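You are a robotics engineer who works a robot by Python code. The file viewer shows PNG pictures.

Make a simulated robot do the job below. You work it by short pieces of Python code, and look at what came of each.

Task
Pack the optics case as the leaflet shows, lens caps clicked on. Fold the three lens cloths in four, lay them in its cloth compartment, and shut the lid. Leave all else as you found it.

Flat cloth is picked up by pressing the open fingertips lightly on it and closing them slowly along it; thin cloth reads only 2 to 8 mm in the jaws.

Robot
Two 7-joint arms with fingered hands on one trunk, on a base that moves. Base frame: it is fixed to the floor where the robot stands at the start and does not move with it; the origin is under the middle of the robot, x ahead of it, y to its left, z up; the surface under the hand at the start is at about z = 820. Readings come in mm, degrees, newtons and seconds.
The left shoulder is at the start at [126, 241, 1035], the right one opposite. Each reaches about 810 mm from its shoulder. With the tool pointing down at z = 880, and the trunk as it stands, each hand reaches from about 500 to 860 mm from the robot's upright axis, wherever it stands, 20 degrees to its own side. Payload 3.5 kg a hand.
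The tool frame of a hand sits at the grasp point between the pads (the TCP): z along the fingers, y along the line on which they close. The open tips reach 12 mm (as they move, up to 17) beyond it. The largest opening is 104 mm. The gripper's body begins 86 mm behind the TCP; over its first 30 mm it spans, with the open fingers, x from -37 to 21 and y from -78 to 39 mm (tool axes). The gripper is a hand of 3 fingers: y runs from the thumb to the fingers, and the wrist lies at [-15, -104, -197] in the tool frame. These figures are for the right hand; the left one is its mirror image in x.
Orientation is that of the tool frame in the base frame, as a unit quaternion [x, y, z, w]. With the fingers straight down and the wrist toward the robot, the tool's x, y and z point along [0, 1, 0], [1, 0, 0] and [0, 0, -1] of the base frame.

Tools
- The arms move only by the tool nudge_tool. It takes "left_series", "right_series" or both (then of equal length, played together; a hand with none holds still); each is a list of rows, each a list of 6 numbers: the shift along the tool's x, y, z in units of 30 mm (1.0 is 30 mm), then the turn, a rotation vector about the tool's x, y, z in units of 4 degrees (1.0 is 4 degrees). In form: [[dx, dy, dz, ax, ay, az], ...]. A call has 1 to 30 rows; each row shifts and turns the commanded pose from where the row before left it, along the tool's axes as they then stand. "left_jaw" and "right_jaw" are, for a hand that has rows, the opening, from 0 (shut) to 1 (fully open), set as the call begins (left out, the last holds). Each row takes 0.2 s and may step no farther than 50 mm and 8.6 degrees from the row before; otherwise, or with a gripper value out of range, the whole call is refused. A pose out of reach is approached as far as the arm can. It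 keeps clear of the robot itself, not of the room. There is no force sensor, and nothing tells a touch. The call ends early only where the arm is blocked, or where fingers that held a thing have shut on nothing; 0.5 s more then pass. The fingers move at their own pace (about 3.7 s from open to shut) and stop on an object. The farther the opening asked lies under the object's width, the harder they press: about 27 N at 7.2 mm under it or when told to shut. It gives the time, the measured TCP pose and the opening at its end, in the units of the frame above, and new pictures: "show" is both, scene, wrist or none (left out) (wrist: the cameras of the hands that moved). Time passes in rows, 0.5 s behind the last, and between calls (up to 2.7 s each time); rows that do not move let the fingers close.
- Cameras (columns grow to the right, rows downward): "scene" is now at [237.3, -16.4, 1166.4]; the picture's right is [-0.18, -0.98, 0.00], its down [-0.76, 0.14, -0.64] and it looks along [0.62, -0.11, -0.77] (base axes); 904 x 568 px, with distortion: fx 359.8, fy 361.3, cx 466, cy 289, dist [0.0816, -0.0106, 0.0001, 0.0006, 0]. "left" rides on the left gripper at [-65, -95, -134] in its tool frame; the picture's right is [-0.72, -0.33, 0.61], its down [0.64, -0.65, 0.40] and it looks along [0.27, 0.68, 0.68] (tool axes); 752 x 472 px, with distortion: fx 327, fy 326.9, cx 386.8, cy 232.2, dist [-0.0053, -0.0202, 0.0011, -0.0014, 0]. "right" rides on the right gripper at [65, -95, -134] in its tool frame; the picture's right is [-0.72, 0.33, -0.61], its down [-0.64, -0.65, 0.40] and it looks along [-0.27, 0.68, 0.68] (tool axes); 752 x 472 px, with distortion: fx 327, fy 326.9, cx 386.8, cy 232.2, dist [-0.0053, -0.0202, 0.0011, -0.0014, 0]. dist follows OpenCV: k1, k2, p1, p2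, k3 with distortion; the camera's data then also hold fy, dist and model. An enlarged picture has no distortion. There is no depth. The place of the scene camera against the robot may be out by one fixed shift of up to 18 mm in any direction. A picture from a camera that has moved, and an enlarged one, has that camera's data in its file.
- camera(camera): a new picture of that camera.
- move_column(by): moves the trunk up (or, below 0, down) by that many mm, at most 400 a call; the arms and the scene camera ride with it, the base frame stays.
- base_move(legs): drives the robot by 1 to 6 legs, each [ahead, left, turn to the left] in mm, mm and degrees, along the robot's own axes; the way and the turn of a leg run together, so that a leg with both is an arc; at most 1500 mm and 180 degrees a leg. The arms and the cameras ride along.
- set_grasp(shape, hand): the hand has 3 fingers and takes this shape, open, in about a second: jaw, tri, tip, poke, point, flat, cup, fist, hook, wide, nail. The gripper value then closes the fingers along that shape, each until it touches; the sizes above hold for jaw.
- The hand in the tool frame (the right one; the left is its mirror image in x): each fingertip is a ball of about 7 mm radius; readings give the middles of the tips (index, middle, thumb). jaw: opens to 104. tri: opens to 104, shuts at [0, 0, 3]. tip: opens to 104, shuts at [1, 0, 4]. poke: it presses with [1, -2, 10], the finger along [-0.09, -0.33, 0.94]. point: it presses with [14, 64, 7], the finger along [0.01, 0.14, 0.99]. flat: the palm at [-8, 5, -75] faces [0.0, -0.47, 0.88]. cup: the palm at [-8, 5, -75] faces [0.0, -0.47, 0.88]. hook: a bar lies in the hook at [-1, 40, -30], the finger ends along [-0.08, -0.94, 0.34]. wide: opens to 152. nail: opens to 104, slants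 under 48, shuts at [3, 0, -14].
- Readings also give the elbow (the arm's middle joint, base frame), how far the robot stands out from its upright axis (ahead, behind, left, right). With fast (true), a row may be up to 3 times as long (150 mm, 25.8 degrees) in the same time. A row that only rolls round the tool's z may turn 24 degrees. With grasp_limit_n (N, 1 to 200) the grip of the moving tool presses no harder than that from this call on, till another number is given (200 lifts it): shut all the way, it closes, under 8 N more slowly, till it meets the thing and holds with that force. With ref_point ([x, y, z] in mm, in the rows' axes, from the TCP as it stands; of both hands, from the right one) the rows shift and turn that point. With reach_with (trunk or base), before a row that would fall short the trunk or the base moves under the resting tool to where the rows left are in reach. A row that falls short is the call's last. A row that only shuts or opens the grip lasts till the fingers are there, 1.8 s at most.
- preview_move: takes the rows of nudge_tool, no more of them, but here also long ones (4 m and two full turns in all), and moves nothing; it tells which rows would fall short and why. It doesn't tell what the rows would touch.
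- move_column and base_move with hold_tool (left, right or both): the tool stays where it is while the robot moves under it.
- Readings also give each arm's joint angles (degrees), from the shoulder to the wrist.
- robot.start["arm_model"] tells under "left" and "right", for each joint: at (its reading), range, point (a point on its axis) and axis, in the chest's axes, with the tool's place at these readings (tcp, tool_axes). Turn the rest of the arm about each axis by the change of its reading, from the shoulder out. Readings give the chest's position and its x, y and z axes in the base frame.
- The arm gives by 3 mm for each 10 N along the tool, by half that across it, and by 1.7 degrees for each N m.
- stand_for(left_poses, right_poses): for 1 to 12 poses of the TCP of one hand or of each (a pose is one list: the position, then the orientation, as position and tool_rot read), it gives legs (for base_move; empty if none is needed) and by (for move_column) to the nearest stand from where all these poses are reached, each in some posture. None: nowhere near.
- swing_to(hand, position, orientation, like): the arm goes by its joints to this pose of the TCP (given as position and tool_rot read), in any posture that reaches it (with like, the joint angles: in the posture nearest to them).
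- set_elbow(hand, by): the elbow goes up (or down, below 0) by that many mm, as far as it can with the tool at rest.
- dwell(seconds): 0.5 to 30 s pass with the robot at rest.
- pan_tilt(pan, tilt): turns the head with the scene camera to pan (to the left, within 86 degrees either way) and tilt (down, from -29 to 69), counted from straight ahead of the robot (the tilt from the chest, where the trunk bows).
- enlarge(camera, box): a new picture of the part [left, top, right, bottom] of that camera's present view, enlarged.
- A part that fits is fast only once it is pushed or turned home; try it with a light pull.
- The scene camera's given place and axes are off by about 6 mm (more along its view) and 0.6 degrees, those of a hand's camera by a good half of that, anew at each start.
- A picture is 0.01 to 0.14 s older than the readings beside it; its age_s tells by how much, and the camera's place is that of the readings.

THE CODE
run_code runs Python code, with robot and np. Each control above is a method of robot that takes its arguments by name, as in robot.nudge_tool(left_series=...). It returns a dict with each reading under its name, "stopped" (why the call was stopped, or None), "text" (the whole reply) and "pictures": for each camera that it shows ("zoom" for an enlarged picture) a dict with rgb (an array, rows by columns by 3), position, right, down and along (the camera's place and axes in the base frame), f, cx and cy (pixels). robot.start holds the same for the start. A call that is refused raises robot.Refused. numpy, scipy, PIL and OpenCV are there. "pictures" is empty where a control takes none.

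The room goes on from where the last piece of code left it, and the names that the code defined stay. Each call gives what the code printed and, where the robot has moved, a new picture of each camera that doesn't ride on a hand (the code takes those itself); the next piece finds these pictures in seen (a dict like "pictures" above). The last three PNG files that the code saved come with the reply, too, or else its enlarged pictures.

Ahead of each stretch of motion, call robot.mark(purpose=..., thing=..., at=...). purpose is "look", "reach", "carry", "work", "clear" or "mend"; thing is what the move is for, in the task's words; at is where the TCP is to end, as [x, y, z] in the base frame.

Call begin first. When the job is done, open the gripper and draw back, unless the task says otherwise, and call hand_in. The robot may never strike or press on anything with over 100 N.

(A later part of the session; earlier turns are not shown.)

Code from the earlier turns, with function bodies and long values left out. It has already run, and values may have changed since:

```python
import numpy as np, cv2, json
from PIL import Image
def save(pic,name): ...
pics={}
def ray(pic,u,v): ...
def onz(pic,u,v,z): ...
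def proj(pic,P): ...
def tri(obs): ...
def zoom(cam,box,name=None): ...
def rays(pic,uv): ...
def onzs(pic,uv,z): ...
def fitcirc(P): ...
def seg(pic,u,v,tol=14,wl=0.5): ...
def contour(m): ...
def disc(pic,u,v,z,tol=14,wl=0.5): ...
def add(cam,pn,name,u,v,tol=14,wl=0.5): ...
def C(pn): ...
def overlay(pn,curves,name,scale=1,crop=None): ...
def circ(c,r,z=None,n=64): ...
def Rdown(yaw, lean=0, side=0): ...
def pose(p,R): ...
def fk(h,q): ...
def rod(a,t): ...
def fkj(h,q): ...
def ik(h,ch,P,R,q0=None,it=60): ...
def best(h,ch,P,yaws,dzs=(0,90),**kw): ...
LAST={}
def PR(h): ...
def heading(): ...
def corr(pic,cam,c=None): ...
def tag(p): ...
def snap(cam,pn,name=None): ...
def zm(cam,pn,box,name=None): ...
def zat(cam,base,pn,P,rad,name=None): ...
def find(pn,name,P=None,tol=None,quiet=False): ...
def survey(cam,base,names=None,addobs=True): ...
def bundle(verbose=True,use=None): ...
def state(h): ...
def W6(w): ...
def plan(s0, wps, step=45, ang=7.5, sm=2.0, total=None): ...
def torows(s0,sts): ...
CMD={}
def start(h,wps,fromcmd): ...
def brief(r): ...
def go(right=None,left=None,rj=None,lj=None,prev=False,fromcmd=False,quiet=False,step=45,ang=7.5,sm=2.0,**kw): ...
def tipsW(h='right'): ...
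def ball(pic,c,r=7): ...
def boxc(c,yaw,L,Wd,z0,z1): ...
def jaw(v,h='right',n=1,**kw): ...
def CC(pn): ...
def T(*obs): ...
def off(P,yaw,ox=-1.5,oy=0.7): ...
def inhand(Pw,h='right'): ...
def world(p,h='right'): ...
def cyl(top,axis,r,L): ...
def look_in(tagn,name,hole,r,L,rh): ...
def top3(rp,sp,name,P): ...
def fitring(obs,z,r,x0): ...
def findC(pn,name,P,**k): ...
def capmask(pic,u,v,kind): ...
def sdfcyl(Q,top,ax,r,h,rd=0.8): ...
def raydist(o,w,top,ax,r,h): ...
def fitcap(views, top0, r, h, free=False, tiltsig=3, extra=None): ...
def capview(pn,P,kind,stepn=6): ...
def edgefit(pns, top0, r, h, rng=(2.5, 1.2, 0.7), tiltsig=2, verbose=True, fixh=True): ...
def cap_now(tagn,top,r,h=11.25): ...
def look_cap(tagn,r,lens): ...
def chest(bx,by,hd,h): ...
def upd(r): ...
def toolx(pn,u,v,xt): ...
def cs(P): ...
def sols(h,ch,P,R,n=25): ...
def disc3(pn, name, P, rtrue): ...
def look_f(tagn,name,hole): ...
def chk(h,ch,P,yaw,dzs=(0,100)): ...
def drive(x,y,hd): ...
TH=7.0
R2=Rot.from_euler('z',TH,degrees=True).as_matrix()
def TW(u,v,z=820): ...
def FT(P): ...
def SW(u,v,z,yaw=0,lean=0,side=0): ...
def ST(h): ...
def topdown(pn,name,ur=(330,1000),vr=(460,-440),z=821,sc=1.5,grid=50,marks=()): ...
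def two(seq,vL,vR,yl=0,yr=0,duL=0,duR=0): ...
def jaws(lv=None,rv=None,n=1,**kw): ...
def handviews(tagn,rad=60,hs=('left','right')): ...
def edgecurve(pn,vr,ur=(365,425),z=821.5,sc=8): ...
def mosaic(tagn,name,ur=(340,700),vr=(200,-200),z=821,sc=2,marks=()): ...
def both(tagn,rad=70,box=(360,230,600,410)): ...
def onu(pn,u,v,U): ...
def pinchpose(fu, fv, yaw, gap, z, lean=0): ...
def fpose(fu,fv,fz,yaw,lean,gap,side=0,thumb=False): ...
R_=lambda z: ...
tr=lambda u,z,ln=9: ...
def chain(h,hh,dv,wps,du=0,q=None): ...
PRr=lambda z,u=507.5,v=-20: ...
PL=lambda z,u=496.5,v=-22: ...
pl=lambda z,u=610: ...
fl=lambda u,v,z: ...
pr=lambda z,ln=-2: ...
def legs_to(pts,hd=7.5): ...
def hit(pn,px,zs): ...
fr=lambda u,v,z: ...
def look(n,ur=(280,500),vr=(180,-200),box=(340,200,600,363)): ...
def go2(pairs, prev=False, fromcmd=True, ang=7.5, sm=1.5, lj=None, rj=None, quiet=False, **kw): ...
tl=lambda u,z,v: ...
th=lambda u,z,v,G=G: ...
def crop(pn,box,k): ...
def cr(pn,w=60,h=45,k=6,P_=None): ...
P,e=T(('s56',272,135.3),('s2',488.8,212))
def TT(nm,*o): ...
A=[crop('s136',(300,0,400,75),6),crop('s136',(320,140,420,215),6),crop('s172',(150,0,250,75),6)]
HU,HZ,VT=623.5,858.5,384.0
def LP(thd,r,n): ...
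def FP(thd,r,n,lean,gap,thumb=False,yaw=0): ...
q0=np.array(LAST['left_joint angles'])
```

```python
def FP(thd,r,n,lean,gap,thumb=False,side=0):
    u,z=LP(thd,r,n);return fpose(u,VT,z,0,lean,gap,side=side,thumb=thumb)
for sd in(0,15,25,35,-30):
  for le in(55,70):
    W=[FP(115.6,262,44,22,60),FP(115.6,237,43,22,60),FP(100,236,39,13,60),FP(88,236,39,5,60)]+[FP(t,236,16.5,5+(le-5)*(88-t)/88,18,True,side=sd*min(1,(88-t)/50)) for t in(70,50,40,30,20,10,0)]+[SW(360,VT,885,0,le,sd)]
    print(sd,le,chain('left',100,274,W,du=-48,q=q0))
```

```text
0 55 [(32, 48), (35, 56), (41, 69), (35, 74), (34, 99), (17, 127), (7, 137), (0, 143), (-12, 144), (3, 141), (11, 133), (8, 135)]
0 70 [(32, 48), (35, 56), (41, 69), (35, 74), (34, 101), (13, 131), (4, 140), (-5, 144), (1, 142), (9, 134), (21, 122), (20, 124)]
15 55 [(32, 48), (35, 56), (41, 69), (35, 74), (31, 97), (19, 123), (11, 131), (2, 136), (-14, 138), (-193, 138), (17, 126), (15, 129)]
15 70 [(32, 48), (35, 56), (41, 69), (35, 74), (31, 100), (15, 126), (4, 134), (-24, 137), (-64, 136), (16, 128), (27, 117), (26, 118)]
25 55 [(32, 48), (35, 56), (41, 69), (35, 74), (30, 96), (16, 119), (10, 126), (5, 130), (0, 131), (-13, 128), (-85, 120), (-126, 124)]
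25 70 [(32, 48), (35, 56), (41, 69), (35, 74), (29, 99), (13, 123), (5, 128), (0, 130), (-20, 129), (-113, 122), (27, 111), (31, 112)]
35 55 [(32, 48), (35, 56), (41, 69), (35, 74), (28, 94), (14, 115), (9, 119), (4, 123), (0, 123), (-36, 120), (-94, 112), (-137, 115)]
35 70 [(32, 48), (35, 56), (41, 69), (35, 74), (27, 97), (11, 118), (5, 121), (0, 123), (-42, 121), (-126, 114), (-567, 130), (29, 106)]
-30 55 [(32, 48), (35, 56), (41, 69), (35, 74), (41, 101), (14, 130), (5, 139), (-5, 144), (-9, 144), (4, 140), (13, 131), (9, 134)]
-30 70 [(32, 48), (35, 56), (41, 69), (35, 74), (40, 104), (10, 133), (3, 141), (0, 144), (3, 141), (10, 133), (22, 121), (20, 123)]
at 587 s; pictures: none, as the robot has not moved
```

```python
def FP(thd,r,n,lean,gap,thumb=False,side=0,yaw=0):
    u,z=LP(thd,r,n);return fpose(u,VT,z,yaw,lean,gap,side=side,thumb=thumb)
def test(du,dv,l0,le,sd=0,yw=0,hh=100):
    W=[FP(115.6,262,44,l0,60),FP(115.6,237,43,l0,60),FP(100,236,39,l0*.6,60),FP(88,236,39,5,60)]+[FP(t,236,16.5,5+(le-5)*(88-t)/88,18,True,side=sd*min(1,(88-t)/50),yaw=yw*min(1,(88-t)/50)) for t in(70,50,40,30,20,10,0)]+[SW(360,VT,885,yw,le,sd)]
    c=chain('left',hh,dv,W,du=du,q=q0);print(du,dv,hh,l0,le,sd,yw,'min',min(x[0] for x in c),[x[0] for x in c])
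for a in[(-90,274,32,60),(-100,274,35,60),(-110,274,38,60),(-80,340,30,60),(-90,340,35,60),(-100,320,38,65),(-60,400,30,60),(-48,274,22,60,0,15),(-48,274,22,60,-15,25),(-48,274,22,60,10,10),(-48,274,25,60,0,0,200),(-48,274,25,60,0,0,160)]: test(*a)
```

```text
-90 274 100 32 60 0 0 min 6 [27, 30, 36, 36, 37, 24, 14, 8, 6, 10, 19, 16]
-100 274 100 35 60 0 0 min 8 [25, 29, 35, 34, 38, 27, 16, 10, 8, 12, 20, 17]
-110 274 100 38 60 0 0 min 10 [21, 27, 34, 31, 39, 29, 18, 12, 10, 13, 22, 18]
-80 340 100 30 60 0 0 min 10 [13, 20, 27, 27, 35, 25, 16, 10, 13, 16, 25, 22]
-90 340 100 35 60 0 0 min 12 [12, 20, 27, 25, 36, 26, 17, 12, 14, 18, 26, 23]
-100 320 100 38 65 0 0 min 14 [15, 22, 29, 26, 37, 27, 18, 14, 14, 19, 28, 25]
-60 400 100 30 60 0 0 min 1 [4, 12, 20, 19, 30, 22, 14, 1, 19, 23, 29, 29]
-48 274 100 22 60 0 15 min -15 [32, 35, 41, 35, 31, 17, 7, -6, -15, 11, 20, 19]
-48 274 100 22 60 -15 25 min -16 [32, 35, 41, 35, 32, 16, 3, -16, 5, 10, 19, 18]
-48 274 100 22 60 10 10 min -37 [32, 35, 41, 35, 30, 16, 8, 1, -4, -37, 23, 21]
-48 274 200 25 60 0 0 min 14 [26, 29, 38, 41, 39, 22, 16, 14, 17, 26, 38, 36]
-48 274 160 25 60 0 0 min 8 [30, 33, 40, 38, 37, 19, 11, 8, 10, 17, 28, 26]
at 587 s; pictures: none, as the robot has not moved
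```

```python
robot.mark(purpose='clear',thing='pink lens cloth; rise for the lid',at=[float(x) for x in TW(479,324,959)])
r=upd(robot.move_column(by=100));CMD.clear();brief(r);print(ST('left'),ST('right'),LAST['chest position'])
snap('left','l181');snap('right','r181');snap('scene','s181')
Image.fromarray(np.concatenate([np.asarray(pics[k]['rgb']).astype(np.uint8) for k in('l181','r181')],1)).save('a.png')
zm('left','l181_x',[360,170,680,371],'b.png')
```

```text
left [ 482.1 -506.8  958.4    6.9   22.    -0. ] gap 21.5 q [ 40.  15. -54. 111. -12. -85.  56.]
right [ 559.2 -527.   956.7    7.1  -14.2    0.1] gap 22.2 q [  91.   -3.  -97.   48. -108.   68. -124.]
t 589.0 stopped None trunk [-334.0, 420.0]
[479.7 324.2 958.4  -0.1  22.   -0. ] [553.7 294.7 956.7   0.1 -14.2   0.1] [-0.8, -616.3, 1240.2]
at 589 s; pictures: scene, a.png, b.png
```

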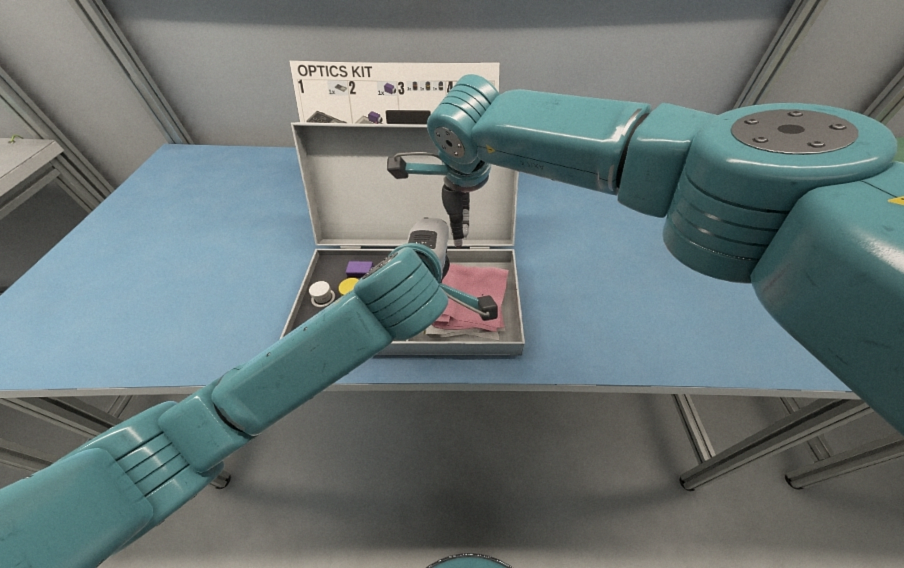

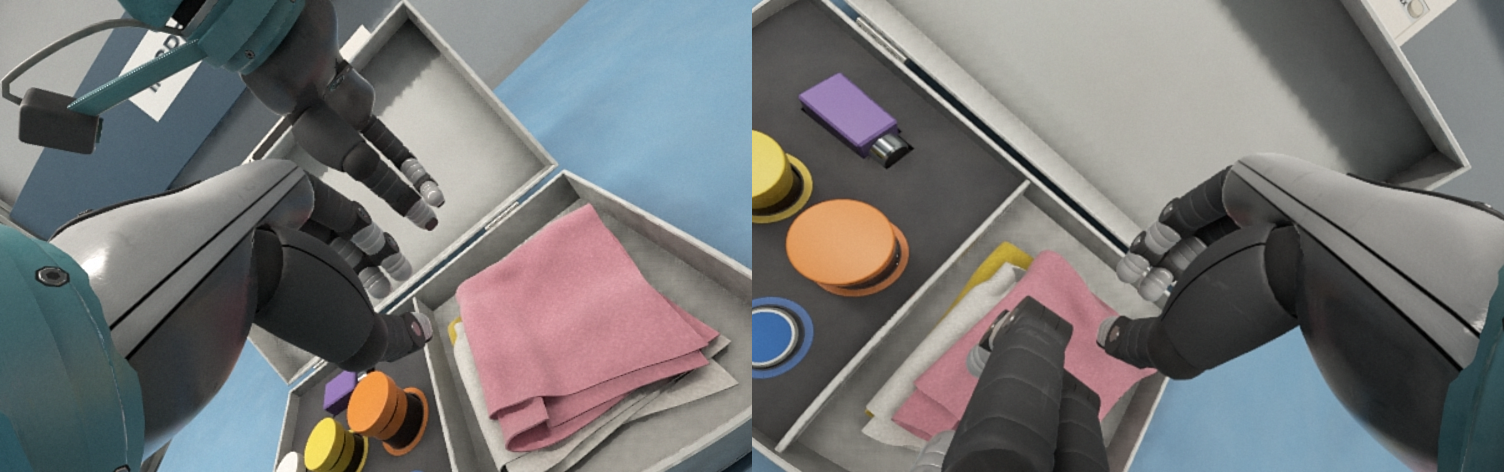

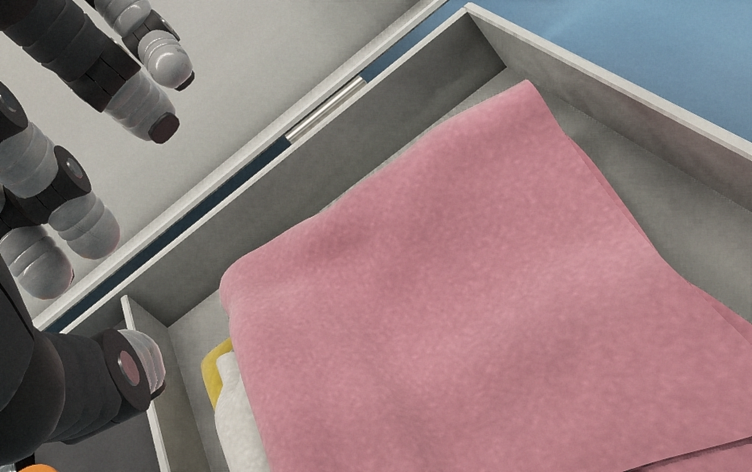

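```python
robot.mark(purpose='reach',thing='lid of the optics case: its tab',at=[float(x) for x in FP(115.6,237,52,25,70)[:3]])
P=[(SW(478,340,985,0,22),SW(545,200,975,0,-6),45),
   (SW(540,375,1025,0,23),SW(505,60,985,0,0),45),
   (FP(115.6,278,-5,25,70),SW(495,30,985,0,0),40),
   (FP(115.6,266,45,25,70),None,18)]
r=go2(P,prev=True,fromcmd=False)
if 'every row' in r['text']:
    r=go2(P,fromcmd=False,lj=70/104,rj=0.6)
    print([FT(t).round(1) for t in tipsW('left')])
    snap('left','l182');snap('right','r182');snap('scene','s182')
    Image.fromarray(np.concatenate([np.asarray(pics[k]['rgb']).astype(np.uint8) for k in('l182','r182')],1)).save('a.png')
    zm('left','l182_x',[300,210,540,361],'b.png')
    zm('scene','s182_x',[270,225,540,395],'c.png')
```

```text
15 rows: every row is in reach
left fingertips at the last pose, as now bent (base frame): [[750.0, -420.0, 1069.0], [747.0, -403.0, 1069.0], [715.0, -418.0, 1055.0]]
right fingertips at the last pose, as now bent (base frame): [[548.0, -789.0, 983.0], [551.0, -806.0, 983.0], [514.0, -799.0, 983.0]]
left [ 731.2 -415.1 1064.9    6.8   24.8    0.2] gap 69.3 q [ 78.  -1. -41.  37.  10. -46.  34.]
right [ 532.3 -797.   986.1    7.    -0.2    0. ] gap 60.6 q [  98.   54. -103.  108. -127.   60. -113.]
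t 592.5 stopped None trunk [-334.0, 420.0]
[array([ 777.9,  378.1, 1078.8]), array([ 778.3,  395.1, 1078.9]), array([ 700.1,  385.3, 1043.5])]
at 593 s; pictures: scene, a.png, b.png, c.png
```

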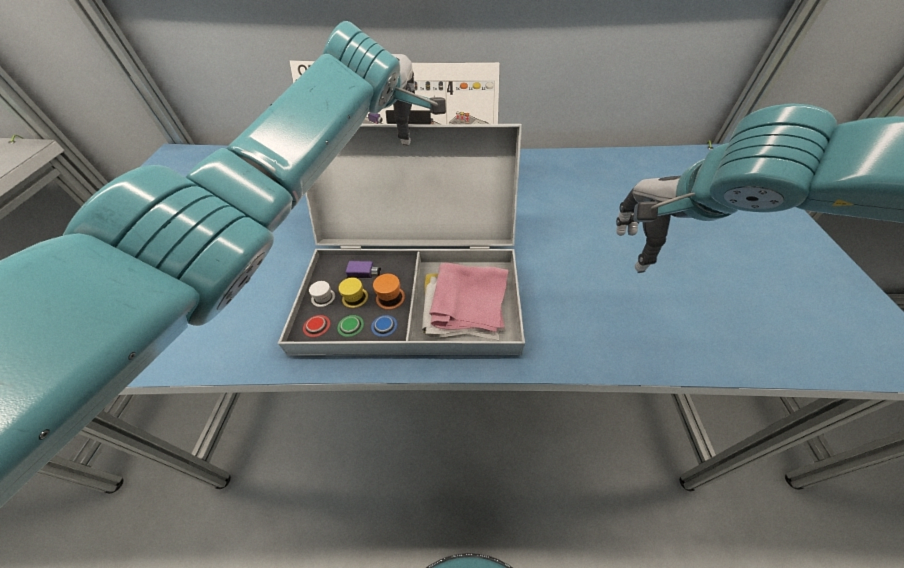

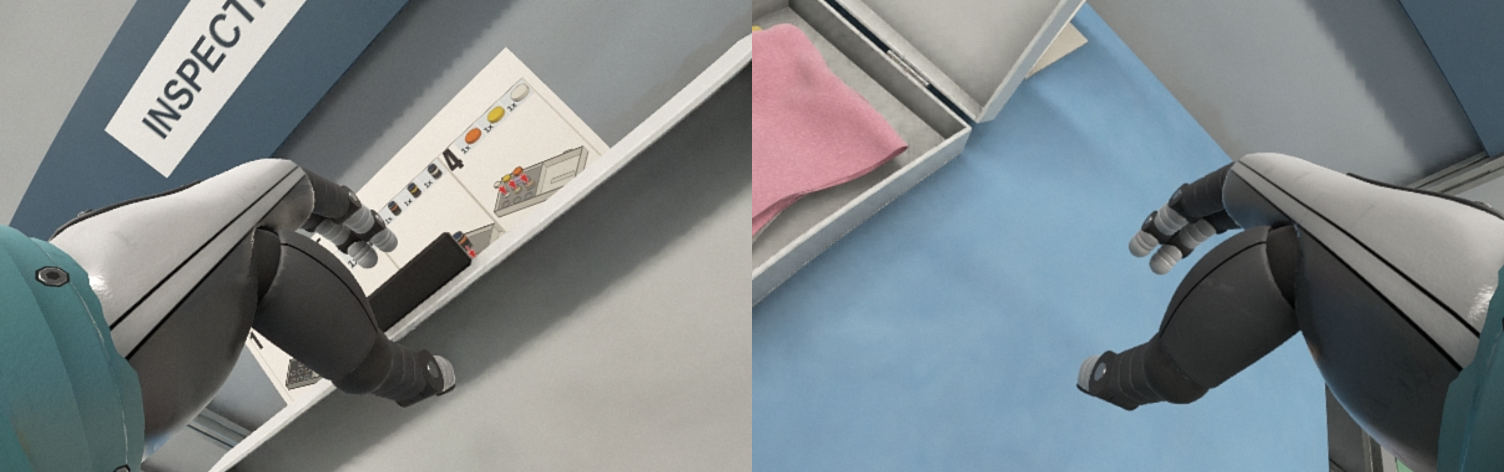

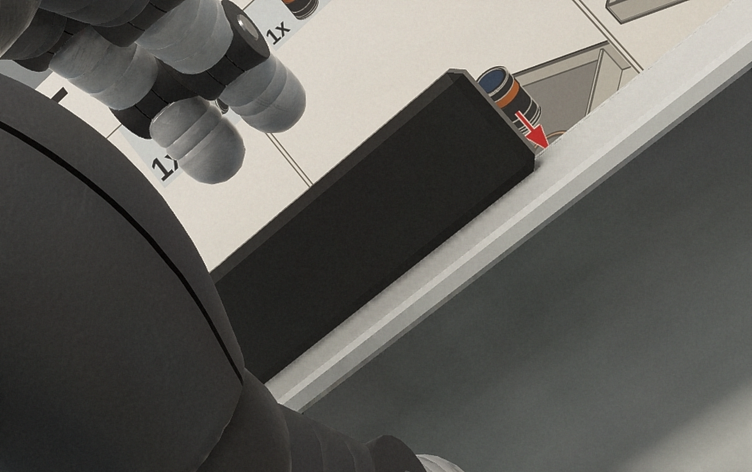

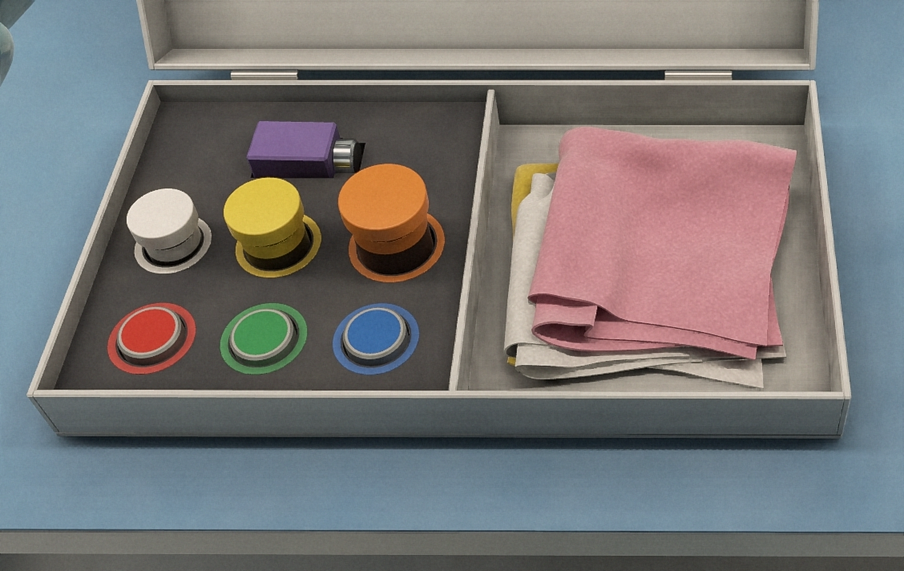

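```python
zm('scene','s182_y',[370,100,460,157],'a.png')
a=TT('tab tip R',('s180_x',612,212),('l182_x',464,72),('s168',58,10),('s2',487,204))
def lf(P,thd=115.6):
    t=np.radians(thd);d=np.array([P[0]-HU,P[2]-HZ]);return np.round([d@[-np.cos(t),np.sin(t)],d@[np.sin(t),np.cos(t)],P[1]],1)
print(lf(a))
for nm,px in(('tip front',(459,80)),('tip',(464,72)),('tip back',(449,69)),('base',(533,168)),('base2',(537,155))):
    o,w=ray(C('l182_x'),*px);o=FT(o);w=w@R2
    print(nm,[lf(o+w*(V-o[1])/w[1]) for V in(343,345,347,349)])
```

```text
tab tip R [ 751.6  344.8 1068.1] [0.9 1.  1.  1.4]
[244.4  24.9 344.8]
tip front [array([243.7,   5.7, 343. ]), array([243.3,  19.8, 345. ]), array([242.8,  34. , 347. ]), array([242.3,  48.1, 349. ])]
tip [array([243.9,  16.3, 343. ]), array([243.4,  31.3, 345. ]), array([242.9,  46.4, 347. ]), array([242.4,  61.5, 349. ])]
tip back [array([246. ,   5.4, 343. ]), array([245.8,  19.5, 345. ]), array([245.5,  33.6, 347. ]), array([245.2,  47.7, 349. ])]
base [array([226.6,   3.2, 343. ]), array([224.6,  17.1, 345. ]), array([222.5,  31. , 347. ]), array([220.5,  45. , 349. ])]
base2 [array([225.9,  16.4, 343. ]), array([223.8,  31.5, 345. ]), array([221.8,  46.6, 347. ]), array([219.7,  61.7, 349. ])]
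at 593 s; pictures: a.png
```

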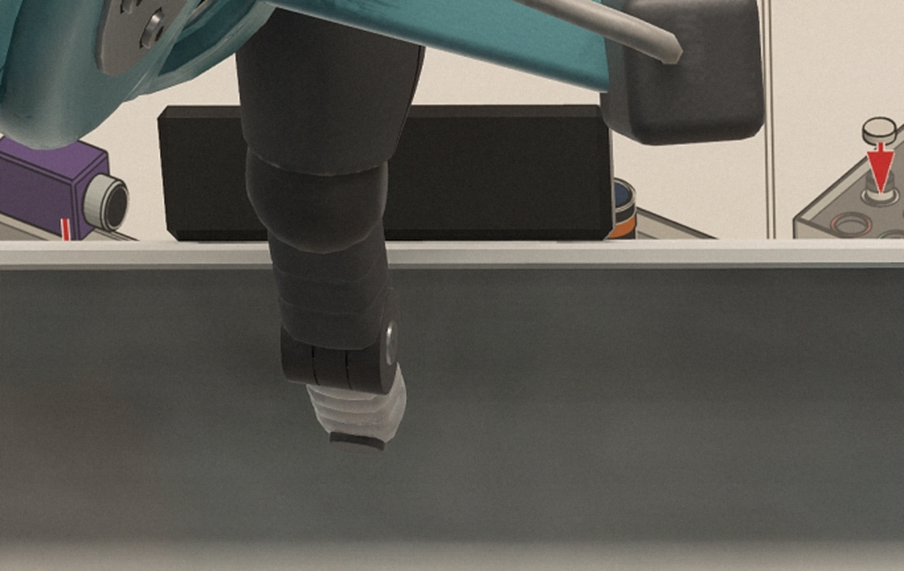

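```python
robot.mark(purpose='work',thing='lid of the optics case: shut it',at=[float(x) for x in FP(0,236,15,60,18,True)[:3]])
def TP(thd,r,n,lean):
    u,z=LP(thd,r,n);return SW(u,VT,z,0,lean)
W=[(FP(115.6,252,52,25,70),12),(FP(115.6,237,52,25,70),10),(FP(112,237,46,22,70),10),(FP(106,237,43,15,70),14),(FP(101,237,40,9,70),14),(TP(89,240.5,27,3),14)]
print([FT(w[0][:3]).round() for w in W])
r=go(left=W,prev=True,fromcmd=True,sm=1.5)
if 'every row' in r['text']:
    r=go(left=W,fromcmd=True,sm=1.5)
    print([FT(t).round(1) for t in tipsW('left')],FT(CMD['left'][:3]),ST('left'))
    snap('left','l183');snap('right','r183');snap('scene','s183')
    Image.fromarray(np.concatenate([np.asarray(pics[k]['rgb']).astype(np.uint8) for k in('l183','r183')],1)).save('a.png')
    zm('left','l183_x',[320,230,560,381],'b.png')
```

```text
[array([ 739.,  384., 1049.]), array([ 733.,  384., 1036.]), array([ 714.,  384., 1049.]), array([ 688.,  384., 1067.]), array([ 666.,  384., 1081.]), array([ 646.,  384., 1099.])]
13 rows: every row is in reach
left fingertips at the last pose, as now bent (base frame): [[681.0, -428.0, 1098.0], [679.0, -411.0, 1098.0], [596.0, -433.0, 1095.0]]
left [ 639.2 -427.3 1099.8    7.1    3.1   -0. ] gap 69.3 q [ 80.   3. -36.  55.  22. -83.  27.]
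right [ 532.5 -796.9  986.     7.    -0.2    0. ] gap 60.6 q [  98.   54. -103.  108. -127.   60. -113.]
t 596.1 stopped None trunk [-334.0, 420.0]
[array([ 686.7,  378.2, 1097.9]), array([ 687.8,  394.4, 1097.9]), array([ 602. ,  384.3, 1094. ])] [ 646.3  384.  1099.4] [ 645.3  383.9 1099.8    0.1    3.1   -0. ]
at 596 s; pictures: scene, a.png, b.png
```

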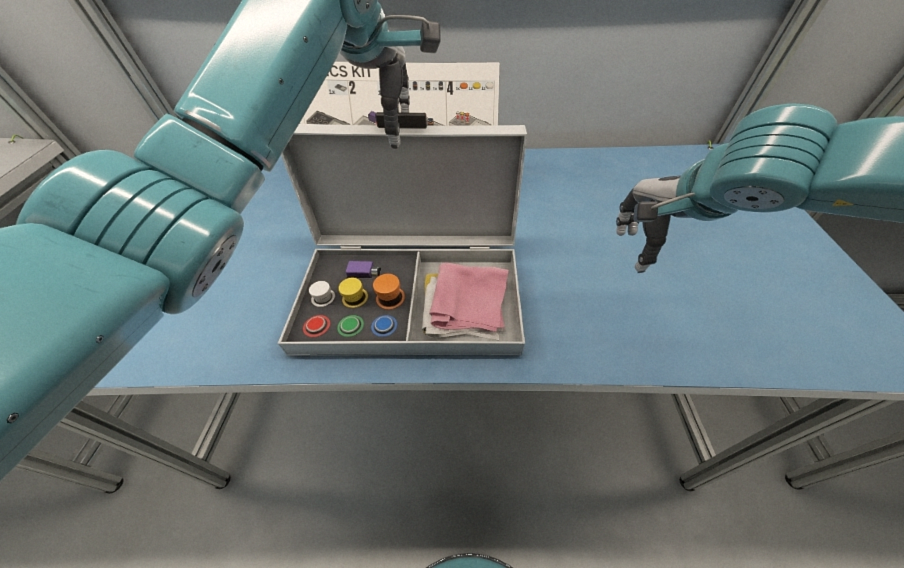

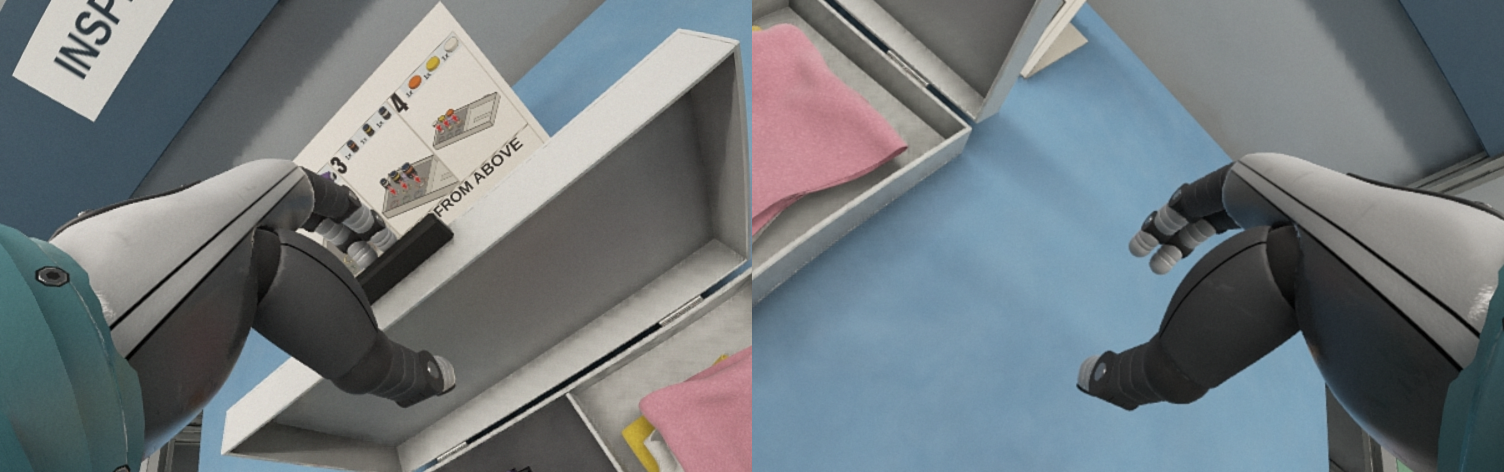

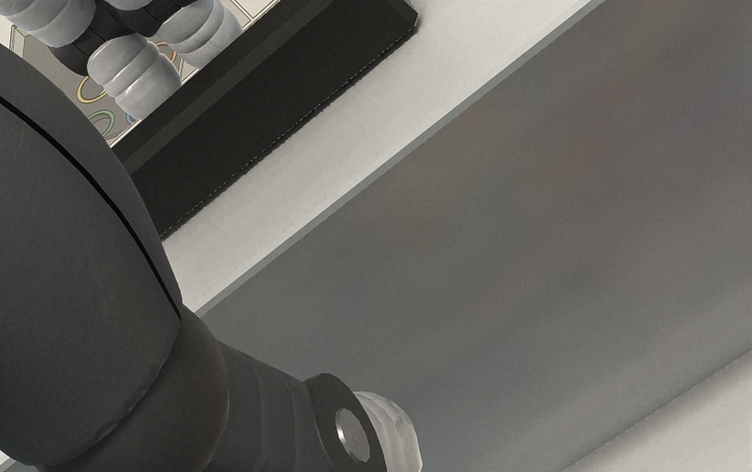

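```python
zm('left','l183_y',[390,195,490,258],'a.png')
zm('left','l183_z',[640,10,752,80],'b.png')
def onv(pn,px,V):
    o,w=ray(C(pn),*px);o=FT(o);w=w@R2;return o+w*(V-o[1])/w[1]
for nm,px in(('rim',(740,41)),('top',(680,29))):
    P=onv('l183',px,185.5);d=P[[0,2]]-[HU,HZ];print(nm,P.round(1),np.linalg.norm(d).round(1),np.degrees(np.arctan2(d[1],-d[0])).round(1))
```

```text
rim [ 647.4  185.5 1081.4] 224.1 96.1
top [ 680.1  185.5 1077.7] 226.4 104.5
at 596 s; pictures: a.png, b.png
```

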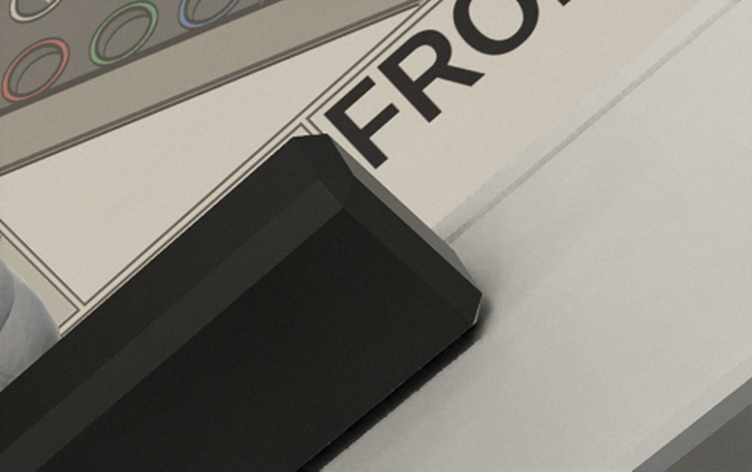

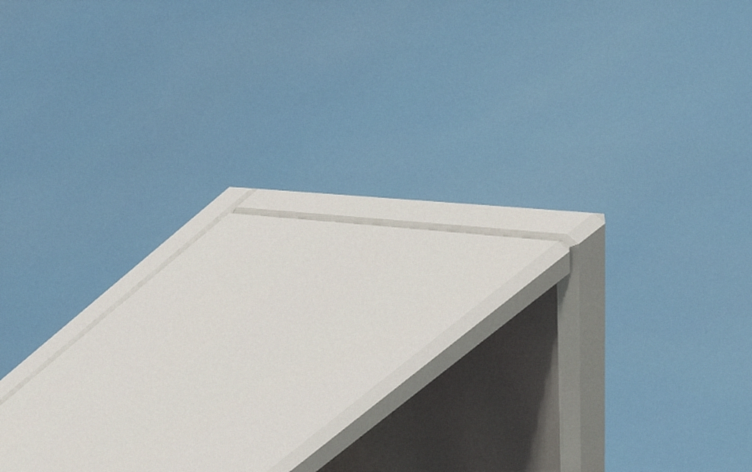

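```python
def onr(pn,px,R,thd):
    o,w=ray(C(pn),*px);o=FT(o);w=w@R2;t=np.radians(thd);e=np.array([-np.cos(t),0,np.sin(t)])
    return lf(o+w*(R-(o-[HU,0,HZ])@e)/(w@e),thd)
print(onr('l183_y',(347,208),244.5,96.1),onr('l183_y',(320,180),246.5,96.1),onr('l183_y',(293,138),246.5,96.1),onr('l183_y',(476,323),224,96.1))
gp=19
W=[(TP(88,240.5,27,3),3)]
A=[(FP(t,237,14,3+(60-3)*(88-t)/88,gp,True),s) for t,s in[(80,18),(72,22),(64,22),(56,22),(48,22),(40,22),(32,22),(24,20),(16,18),(9,14),(4,9)]]
r=go(left=W+A+[(FP(0,237,14,60,gp,True),6),SW(355,VT,885,0,60)],prev=True,fromcmd=True,sm=1.5)
```

```text
[244.5  18.9 345.2] [246.5  21.  345.4] [246.5  27.  345.4] [224.   21.9 345.6]
25 rows: every row is in reach
left fingertips at the last pose, as now bent (base frame): [[374.0, -466.0, 920.0], [372.0, -449.0, 921.0], [331.0, -466.0, 847.0]]
at 596 s; pictures: scene
```

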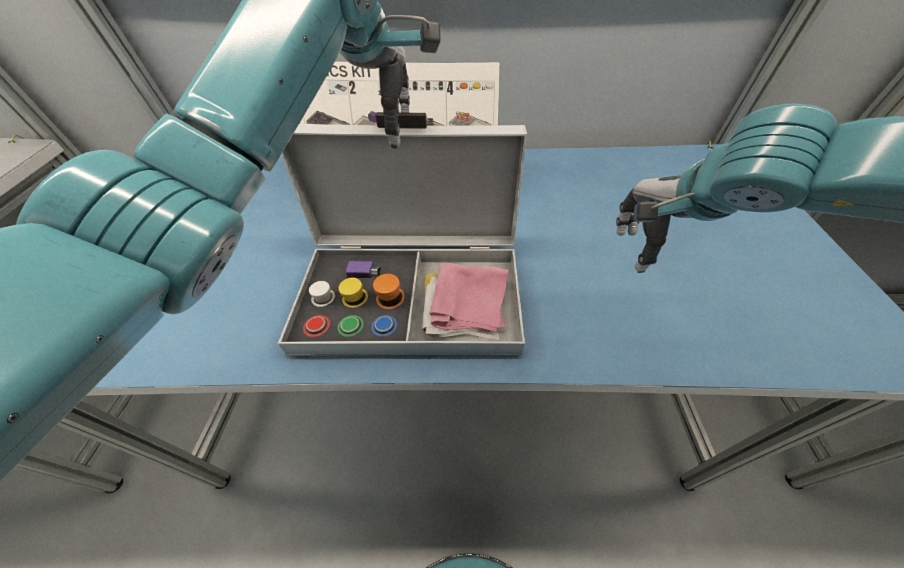

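```python
gp=20
r=jaws(gp/104,None)
print([FT(t).round(1) for t in tipsW('left')])
snap('left','l184');a=np.asarray(zm('left','l184_x',[320,230,560,381])['rgb']).astype(np.uint8)
Image.fromarray(a).save('a.png')
```

```text
left gap 21.3 tips [[-6.4, 19.5, 3.3], [11.1, 20.6, 2.5], [-1.5, -2.1, -1.5]] [ 645.5  383.8 1100.7    0.1    3.2    0. ]
t 598.7 None
[array([ 665.1,  377.4, 1098.5]), array([ 666.2,  394.9, 1099.4]), array([ 643.3,  382.3, 1102.1])]
at 599 s; pictures: scene, a.png
```

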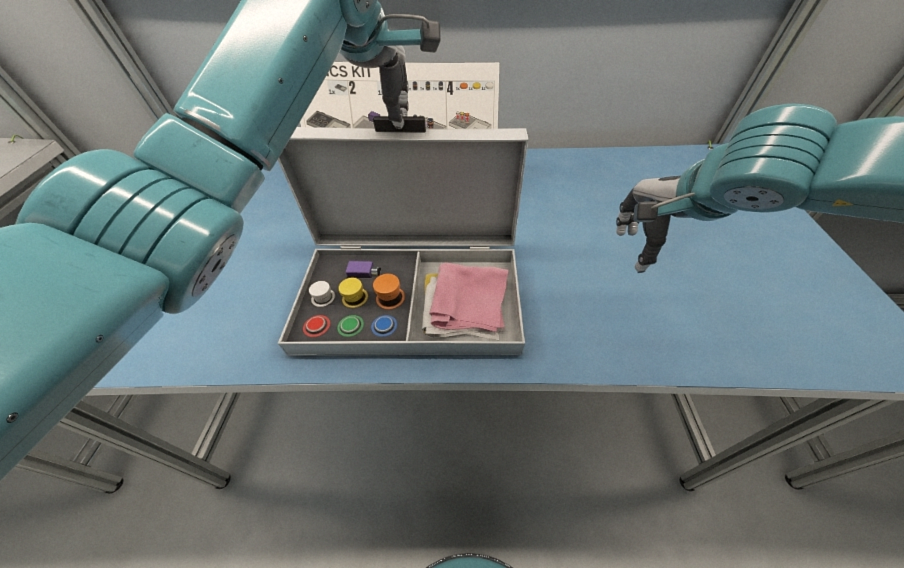

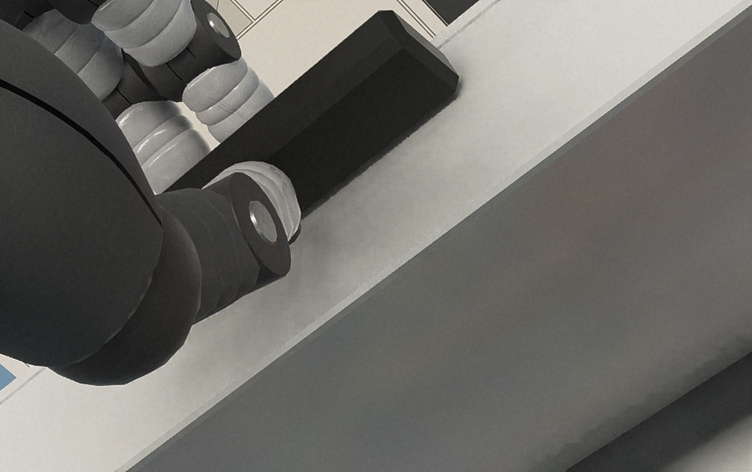

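```python
def PP(thd,r,n,lean,p=(0,9,1)):
    u,z=LP(thd,r,n);R=Rdown(TH,lean,0);return list(TW(u,VT,z)-R@np.array(p,float))+[TH,lean,0]
ln=lambda t:1+(70-1)*(90-t)/90
print(lf(FT(world([0,9,1],'left')),91.5))
A1=[(PP(90.5,237,24,2),4)]+[(PP(t,237,24,ln(t)),s) for t,s in[(84,14),(76,20),(68,22),(60,22),(52,22),(44,22)]]
A2=[(PP(t,237,24,ln(t)),s) for t,s in[(36,22),(28,22),(20,20),(13,16),(7,12),(3,8),(0,5)]]
r=go(left=A1+A2+[SW(350,VT,878,0,70)],prev=True,fromcmd=True,sm=1.5)
if 'every row' in r['text']:
    r=go(left=A1,fromcmd=True,sm=1.5)
    print(LAST['left_fingertips'],[lf(FT(t),44) for t in tipsW('left')],FT(CMD['left'][:3]),ST('left'))
    snap('left','l185');snap('right','r185');snap('scene','s185')
    Image.fromarray(np.concatenate([np.asarray(pics[k]['rgb']).astype(np.uint8) for k in('l185','r185')],1)).save('a.png')
    zm('left','l185_x',[320,230,560,381],'b.png')
```

```text
[242.4  24.7 383.8]
27 rows: every row is in reach
left fingertips at the last pose, as now bent (base frame): [[355.0, -469.0, 897.0], [353.0, -452.0, 898.0], [343.0, -465.0, 879.0]]
left [ 455.4 -450.4 1037.     7.3   36.2   -0.3] gap 19.6 q [ 40.  28. -54. 130. -17. -86.  59.]
right [ 532.2 -797.   986.5    7.    -0.2    0. ] gap 60.6 q [  98.   54. -103.  108. -127.   60. -113.]
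t 601.8 stopped None trunk [-334.0, 420.0]
[[-5.7, 17.3, 3.7], [11.1, 16.6, 3.6], [-0.2, -19.3, 3.5]] [array([235. ,  31.3, 377.8]), array([235.2,  30.6, 394.6]), array([241.4,  -4.8, 383.1])] [ 461.8  384.  1035.9] [ 460.1  383.4 1037.     0.3   36.2   -0.3]
at 602 s; pictures: scene, a.png, b.png
```

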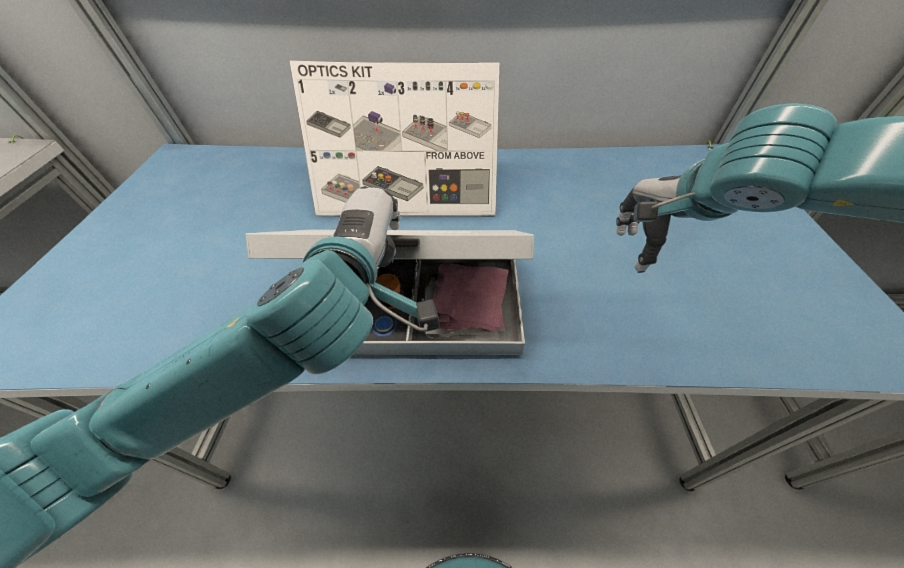

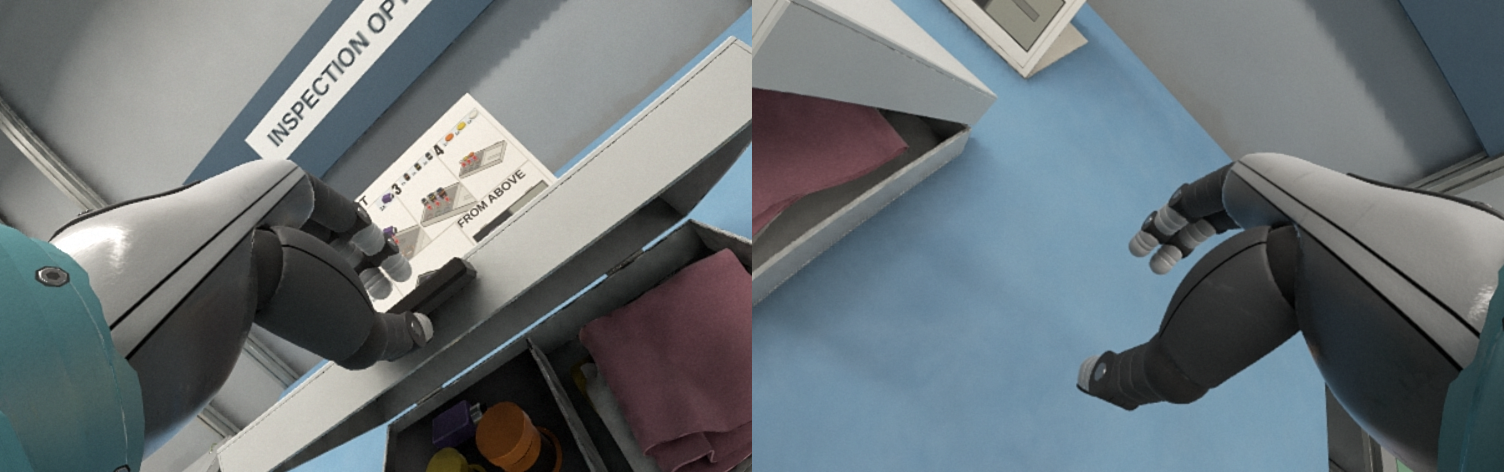

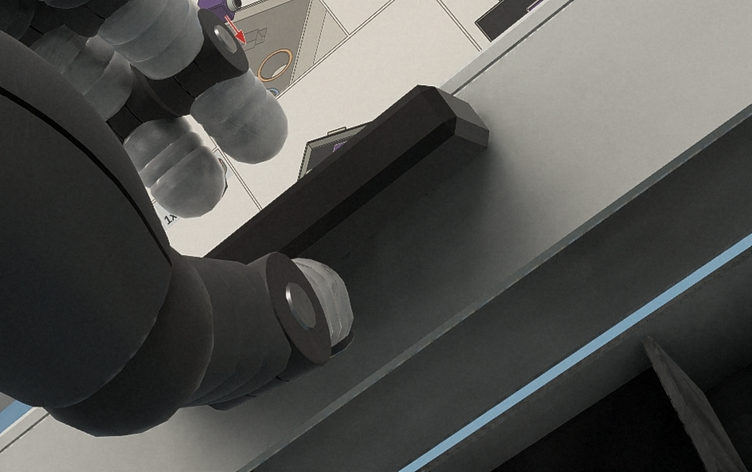

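```python
l2=lambda t:36+(66-36)*(40-t)/40
A2=[(FP(t,236.5,12,l2(t),22,True),s) for t,s in[(36,16),(28,22),(20,20),(13,16),(7,12),(3,8),(0,5)]]
r=go(left=A2+[SW(350,VT,884,0,66)],prev=True,fromcmd=True,sm=1.5)
if 'every row' in r['text']:
    r=go(left=A2,fromcmd=True,sm=1.5)
    print(LAST['left_fingertips'],[lf(FT(t),0) for t in tipsW('left')],FT(CMD['left'][:3]),ST('left'))
    snap('left','l186');snap('right','r186');snap('scene','s186')
    Image.fromarray(np.concatenate([np.asarray(pics[k]['rgb']).astype(np.uint8) for k in('l186','r186')],1)).save('a.png')
    zm('left','l186_x',[340,190,640,378],'b.png')
```

```text
16 rows: every row is in reach
left fingertips at the last pose, as now bent (base frame): [[356.0, -469.0, 899.0], [354.0, -452.0, 899.0], [340.0, -465.0, 867.0]]
left [ 386.7 -458.9  889.8    7.2   65.8   -0.1] gap 18.6 q [ 18.  30. -74. 101. -88. -74. 109.]
right [ 532.3 -796.9  986.5    7.    -0.2    0. ] gap 60.6 q [  98.   54. -103.  108. -127.   60. -113.]
t 605.3 stopped None trunk [-334.0, 420.0]
[[-5.7, 17.3, 3.7], [11.1, 16.6, 3.6], [-0.1, -17.3, 3.5]] [array([222.2,  45.6, 377.7]), array([222.6,  45. , 394.5]), array([236.6,  14.1, 383.2])] [392.3 384.  888.7] [390.8 383.3 889.8   0.2  65.8  -0.1]
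at 605 s; pictures: scene, a.png, b.png
```

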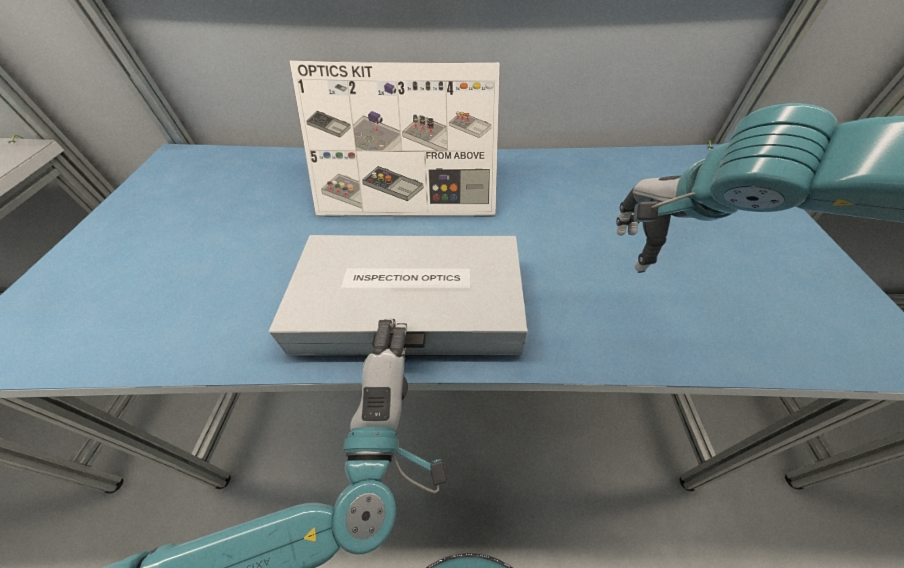

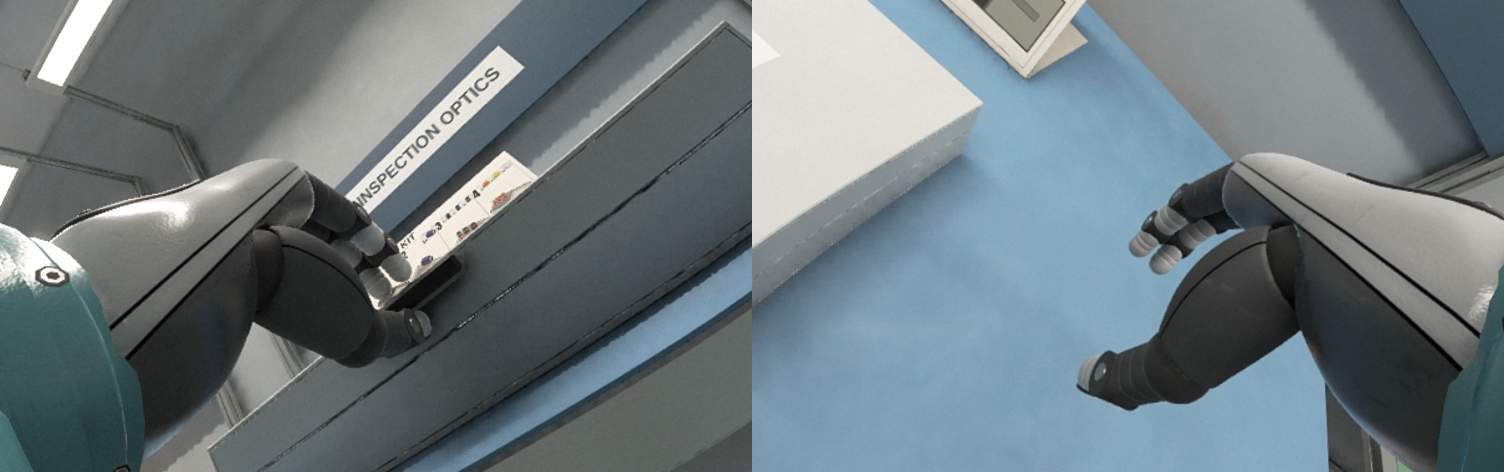

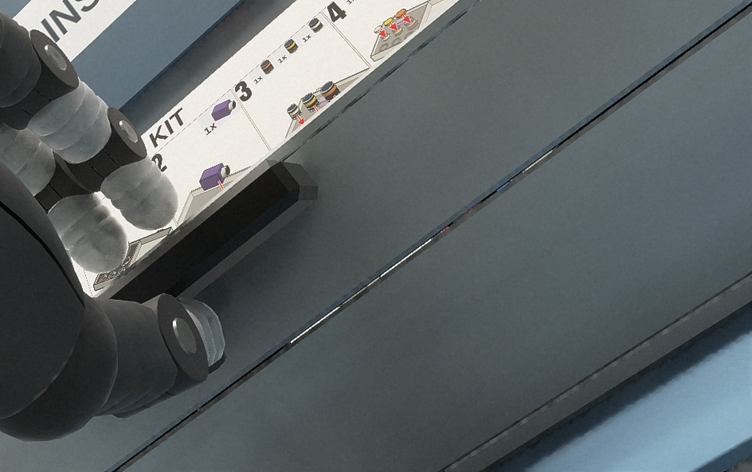

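```python
r=go(left=[(SW(394,VT,880.5,0,66),3)],fromcmd=True,sm=1,quiet=True)
print(LAST['left_fingertips'],[lf(FT(t),0) for t in tipsW('left')],FT(CMD['left'][:3]),ST('left'))
snap('left','l187');zm('left','l187_x',[340,190,640,378],'b.png')
```

```text
[[-6.0, 18.9, 3.8], [11.5, 18.9, 4.1], [0.2, -18.5, 2.8]] [array([220.9,  41.9, 377.2]), array([220.7,  41.7, 394.7]), array([236.9,   8. , 383.3])] [394.  384.  880.5] [391.5 383.1 884.6   0.6  66.3  -0.5]
at 607 s; pictures: scene, b.png
```

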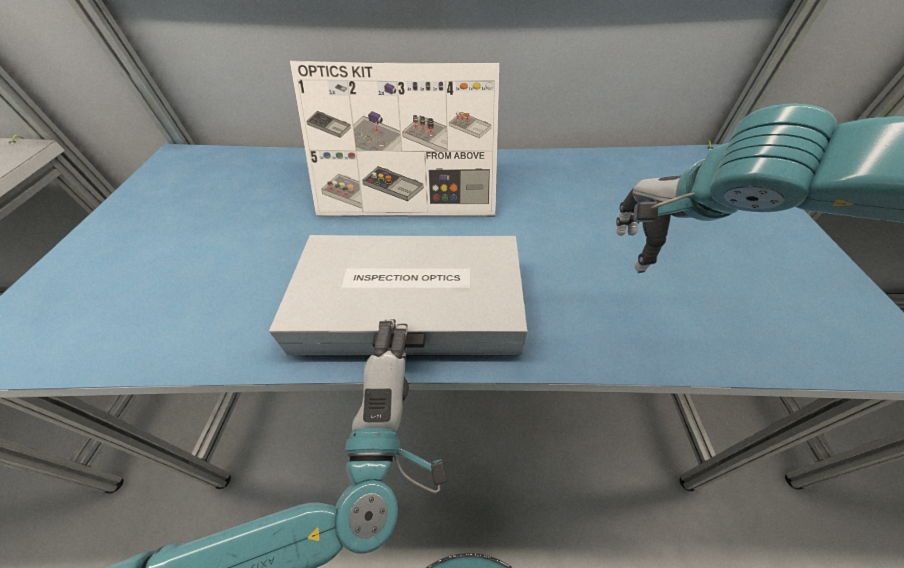

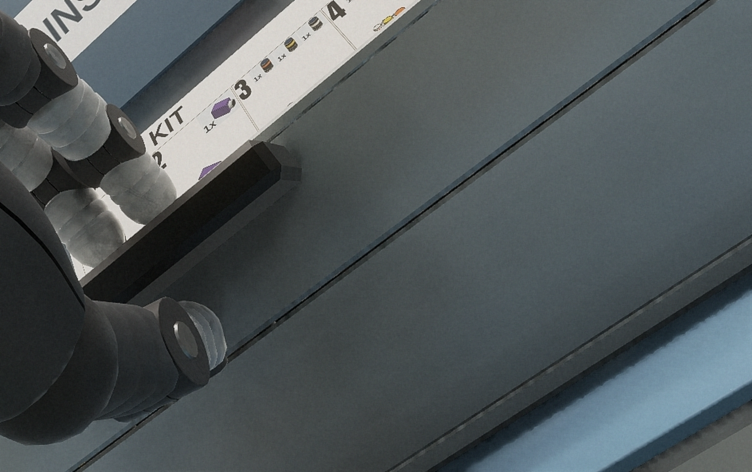

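```python
robot.mark(purpose='clear',thing='optics case',at=[float(x) for x in TW(385,560,1010)])
W=[(SW(390,VT,886,0,66),4),(SW(352,VT+2,888,0,65),14),(SW(340,420,930,0,55),30),(SW(385,560,1010,0,25),40)]
r=go(left=W,prev=True,fromcmd=True,sm=1.5)
if 'every row' in r['text']:
    r=go(left=W,fromcmd=True,sm=1.5,lj=0.6)
    snap('scene','s188');zm('scene','s188_x',[240,200,560,401],'a.png')
    snap('left','l188');snap('right','r188')
    Image.fromarray(np.concatenate([np.asarray(pics[k]['rgb']).astype(np.uint8) for k in('l188','r188')],1)).save('b.png')
    zm('scene','s188_y',[280,50,520,225],'c.png')
```

```text
12 rows: left hand would fall short: row 10, 11, 12 (row 10: joint 4 at its end (1 is at the shoulder); short by 30.0 mm and 5.0 degrees; the last pose is in reach with the trunk moved by 50.0 mm; with reach_with the robot looks for a place from which the rows are in reach)
left fingertips at the last pose, as now bent (base frame): [[377.0, -289.0, 1016.0], [375.0, -272.0, 1016.0], [343.0, -287.0, 1001.0]]
at 607 s; pictures: scene
```

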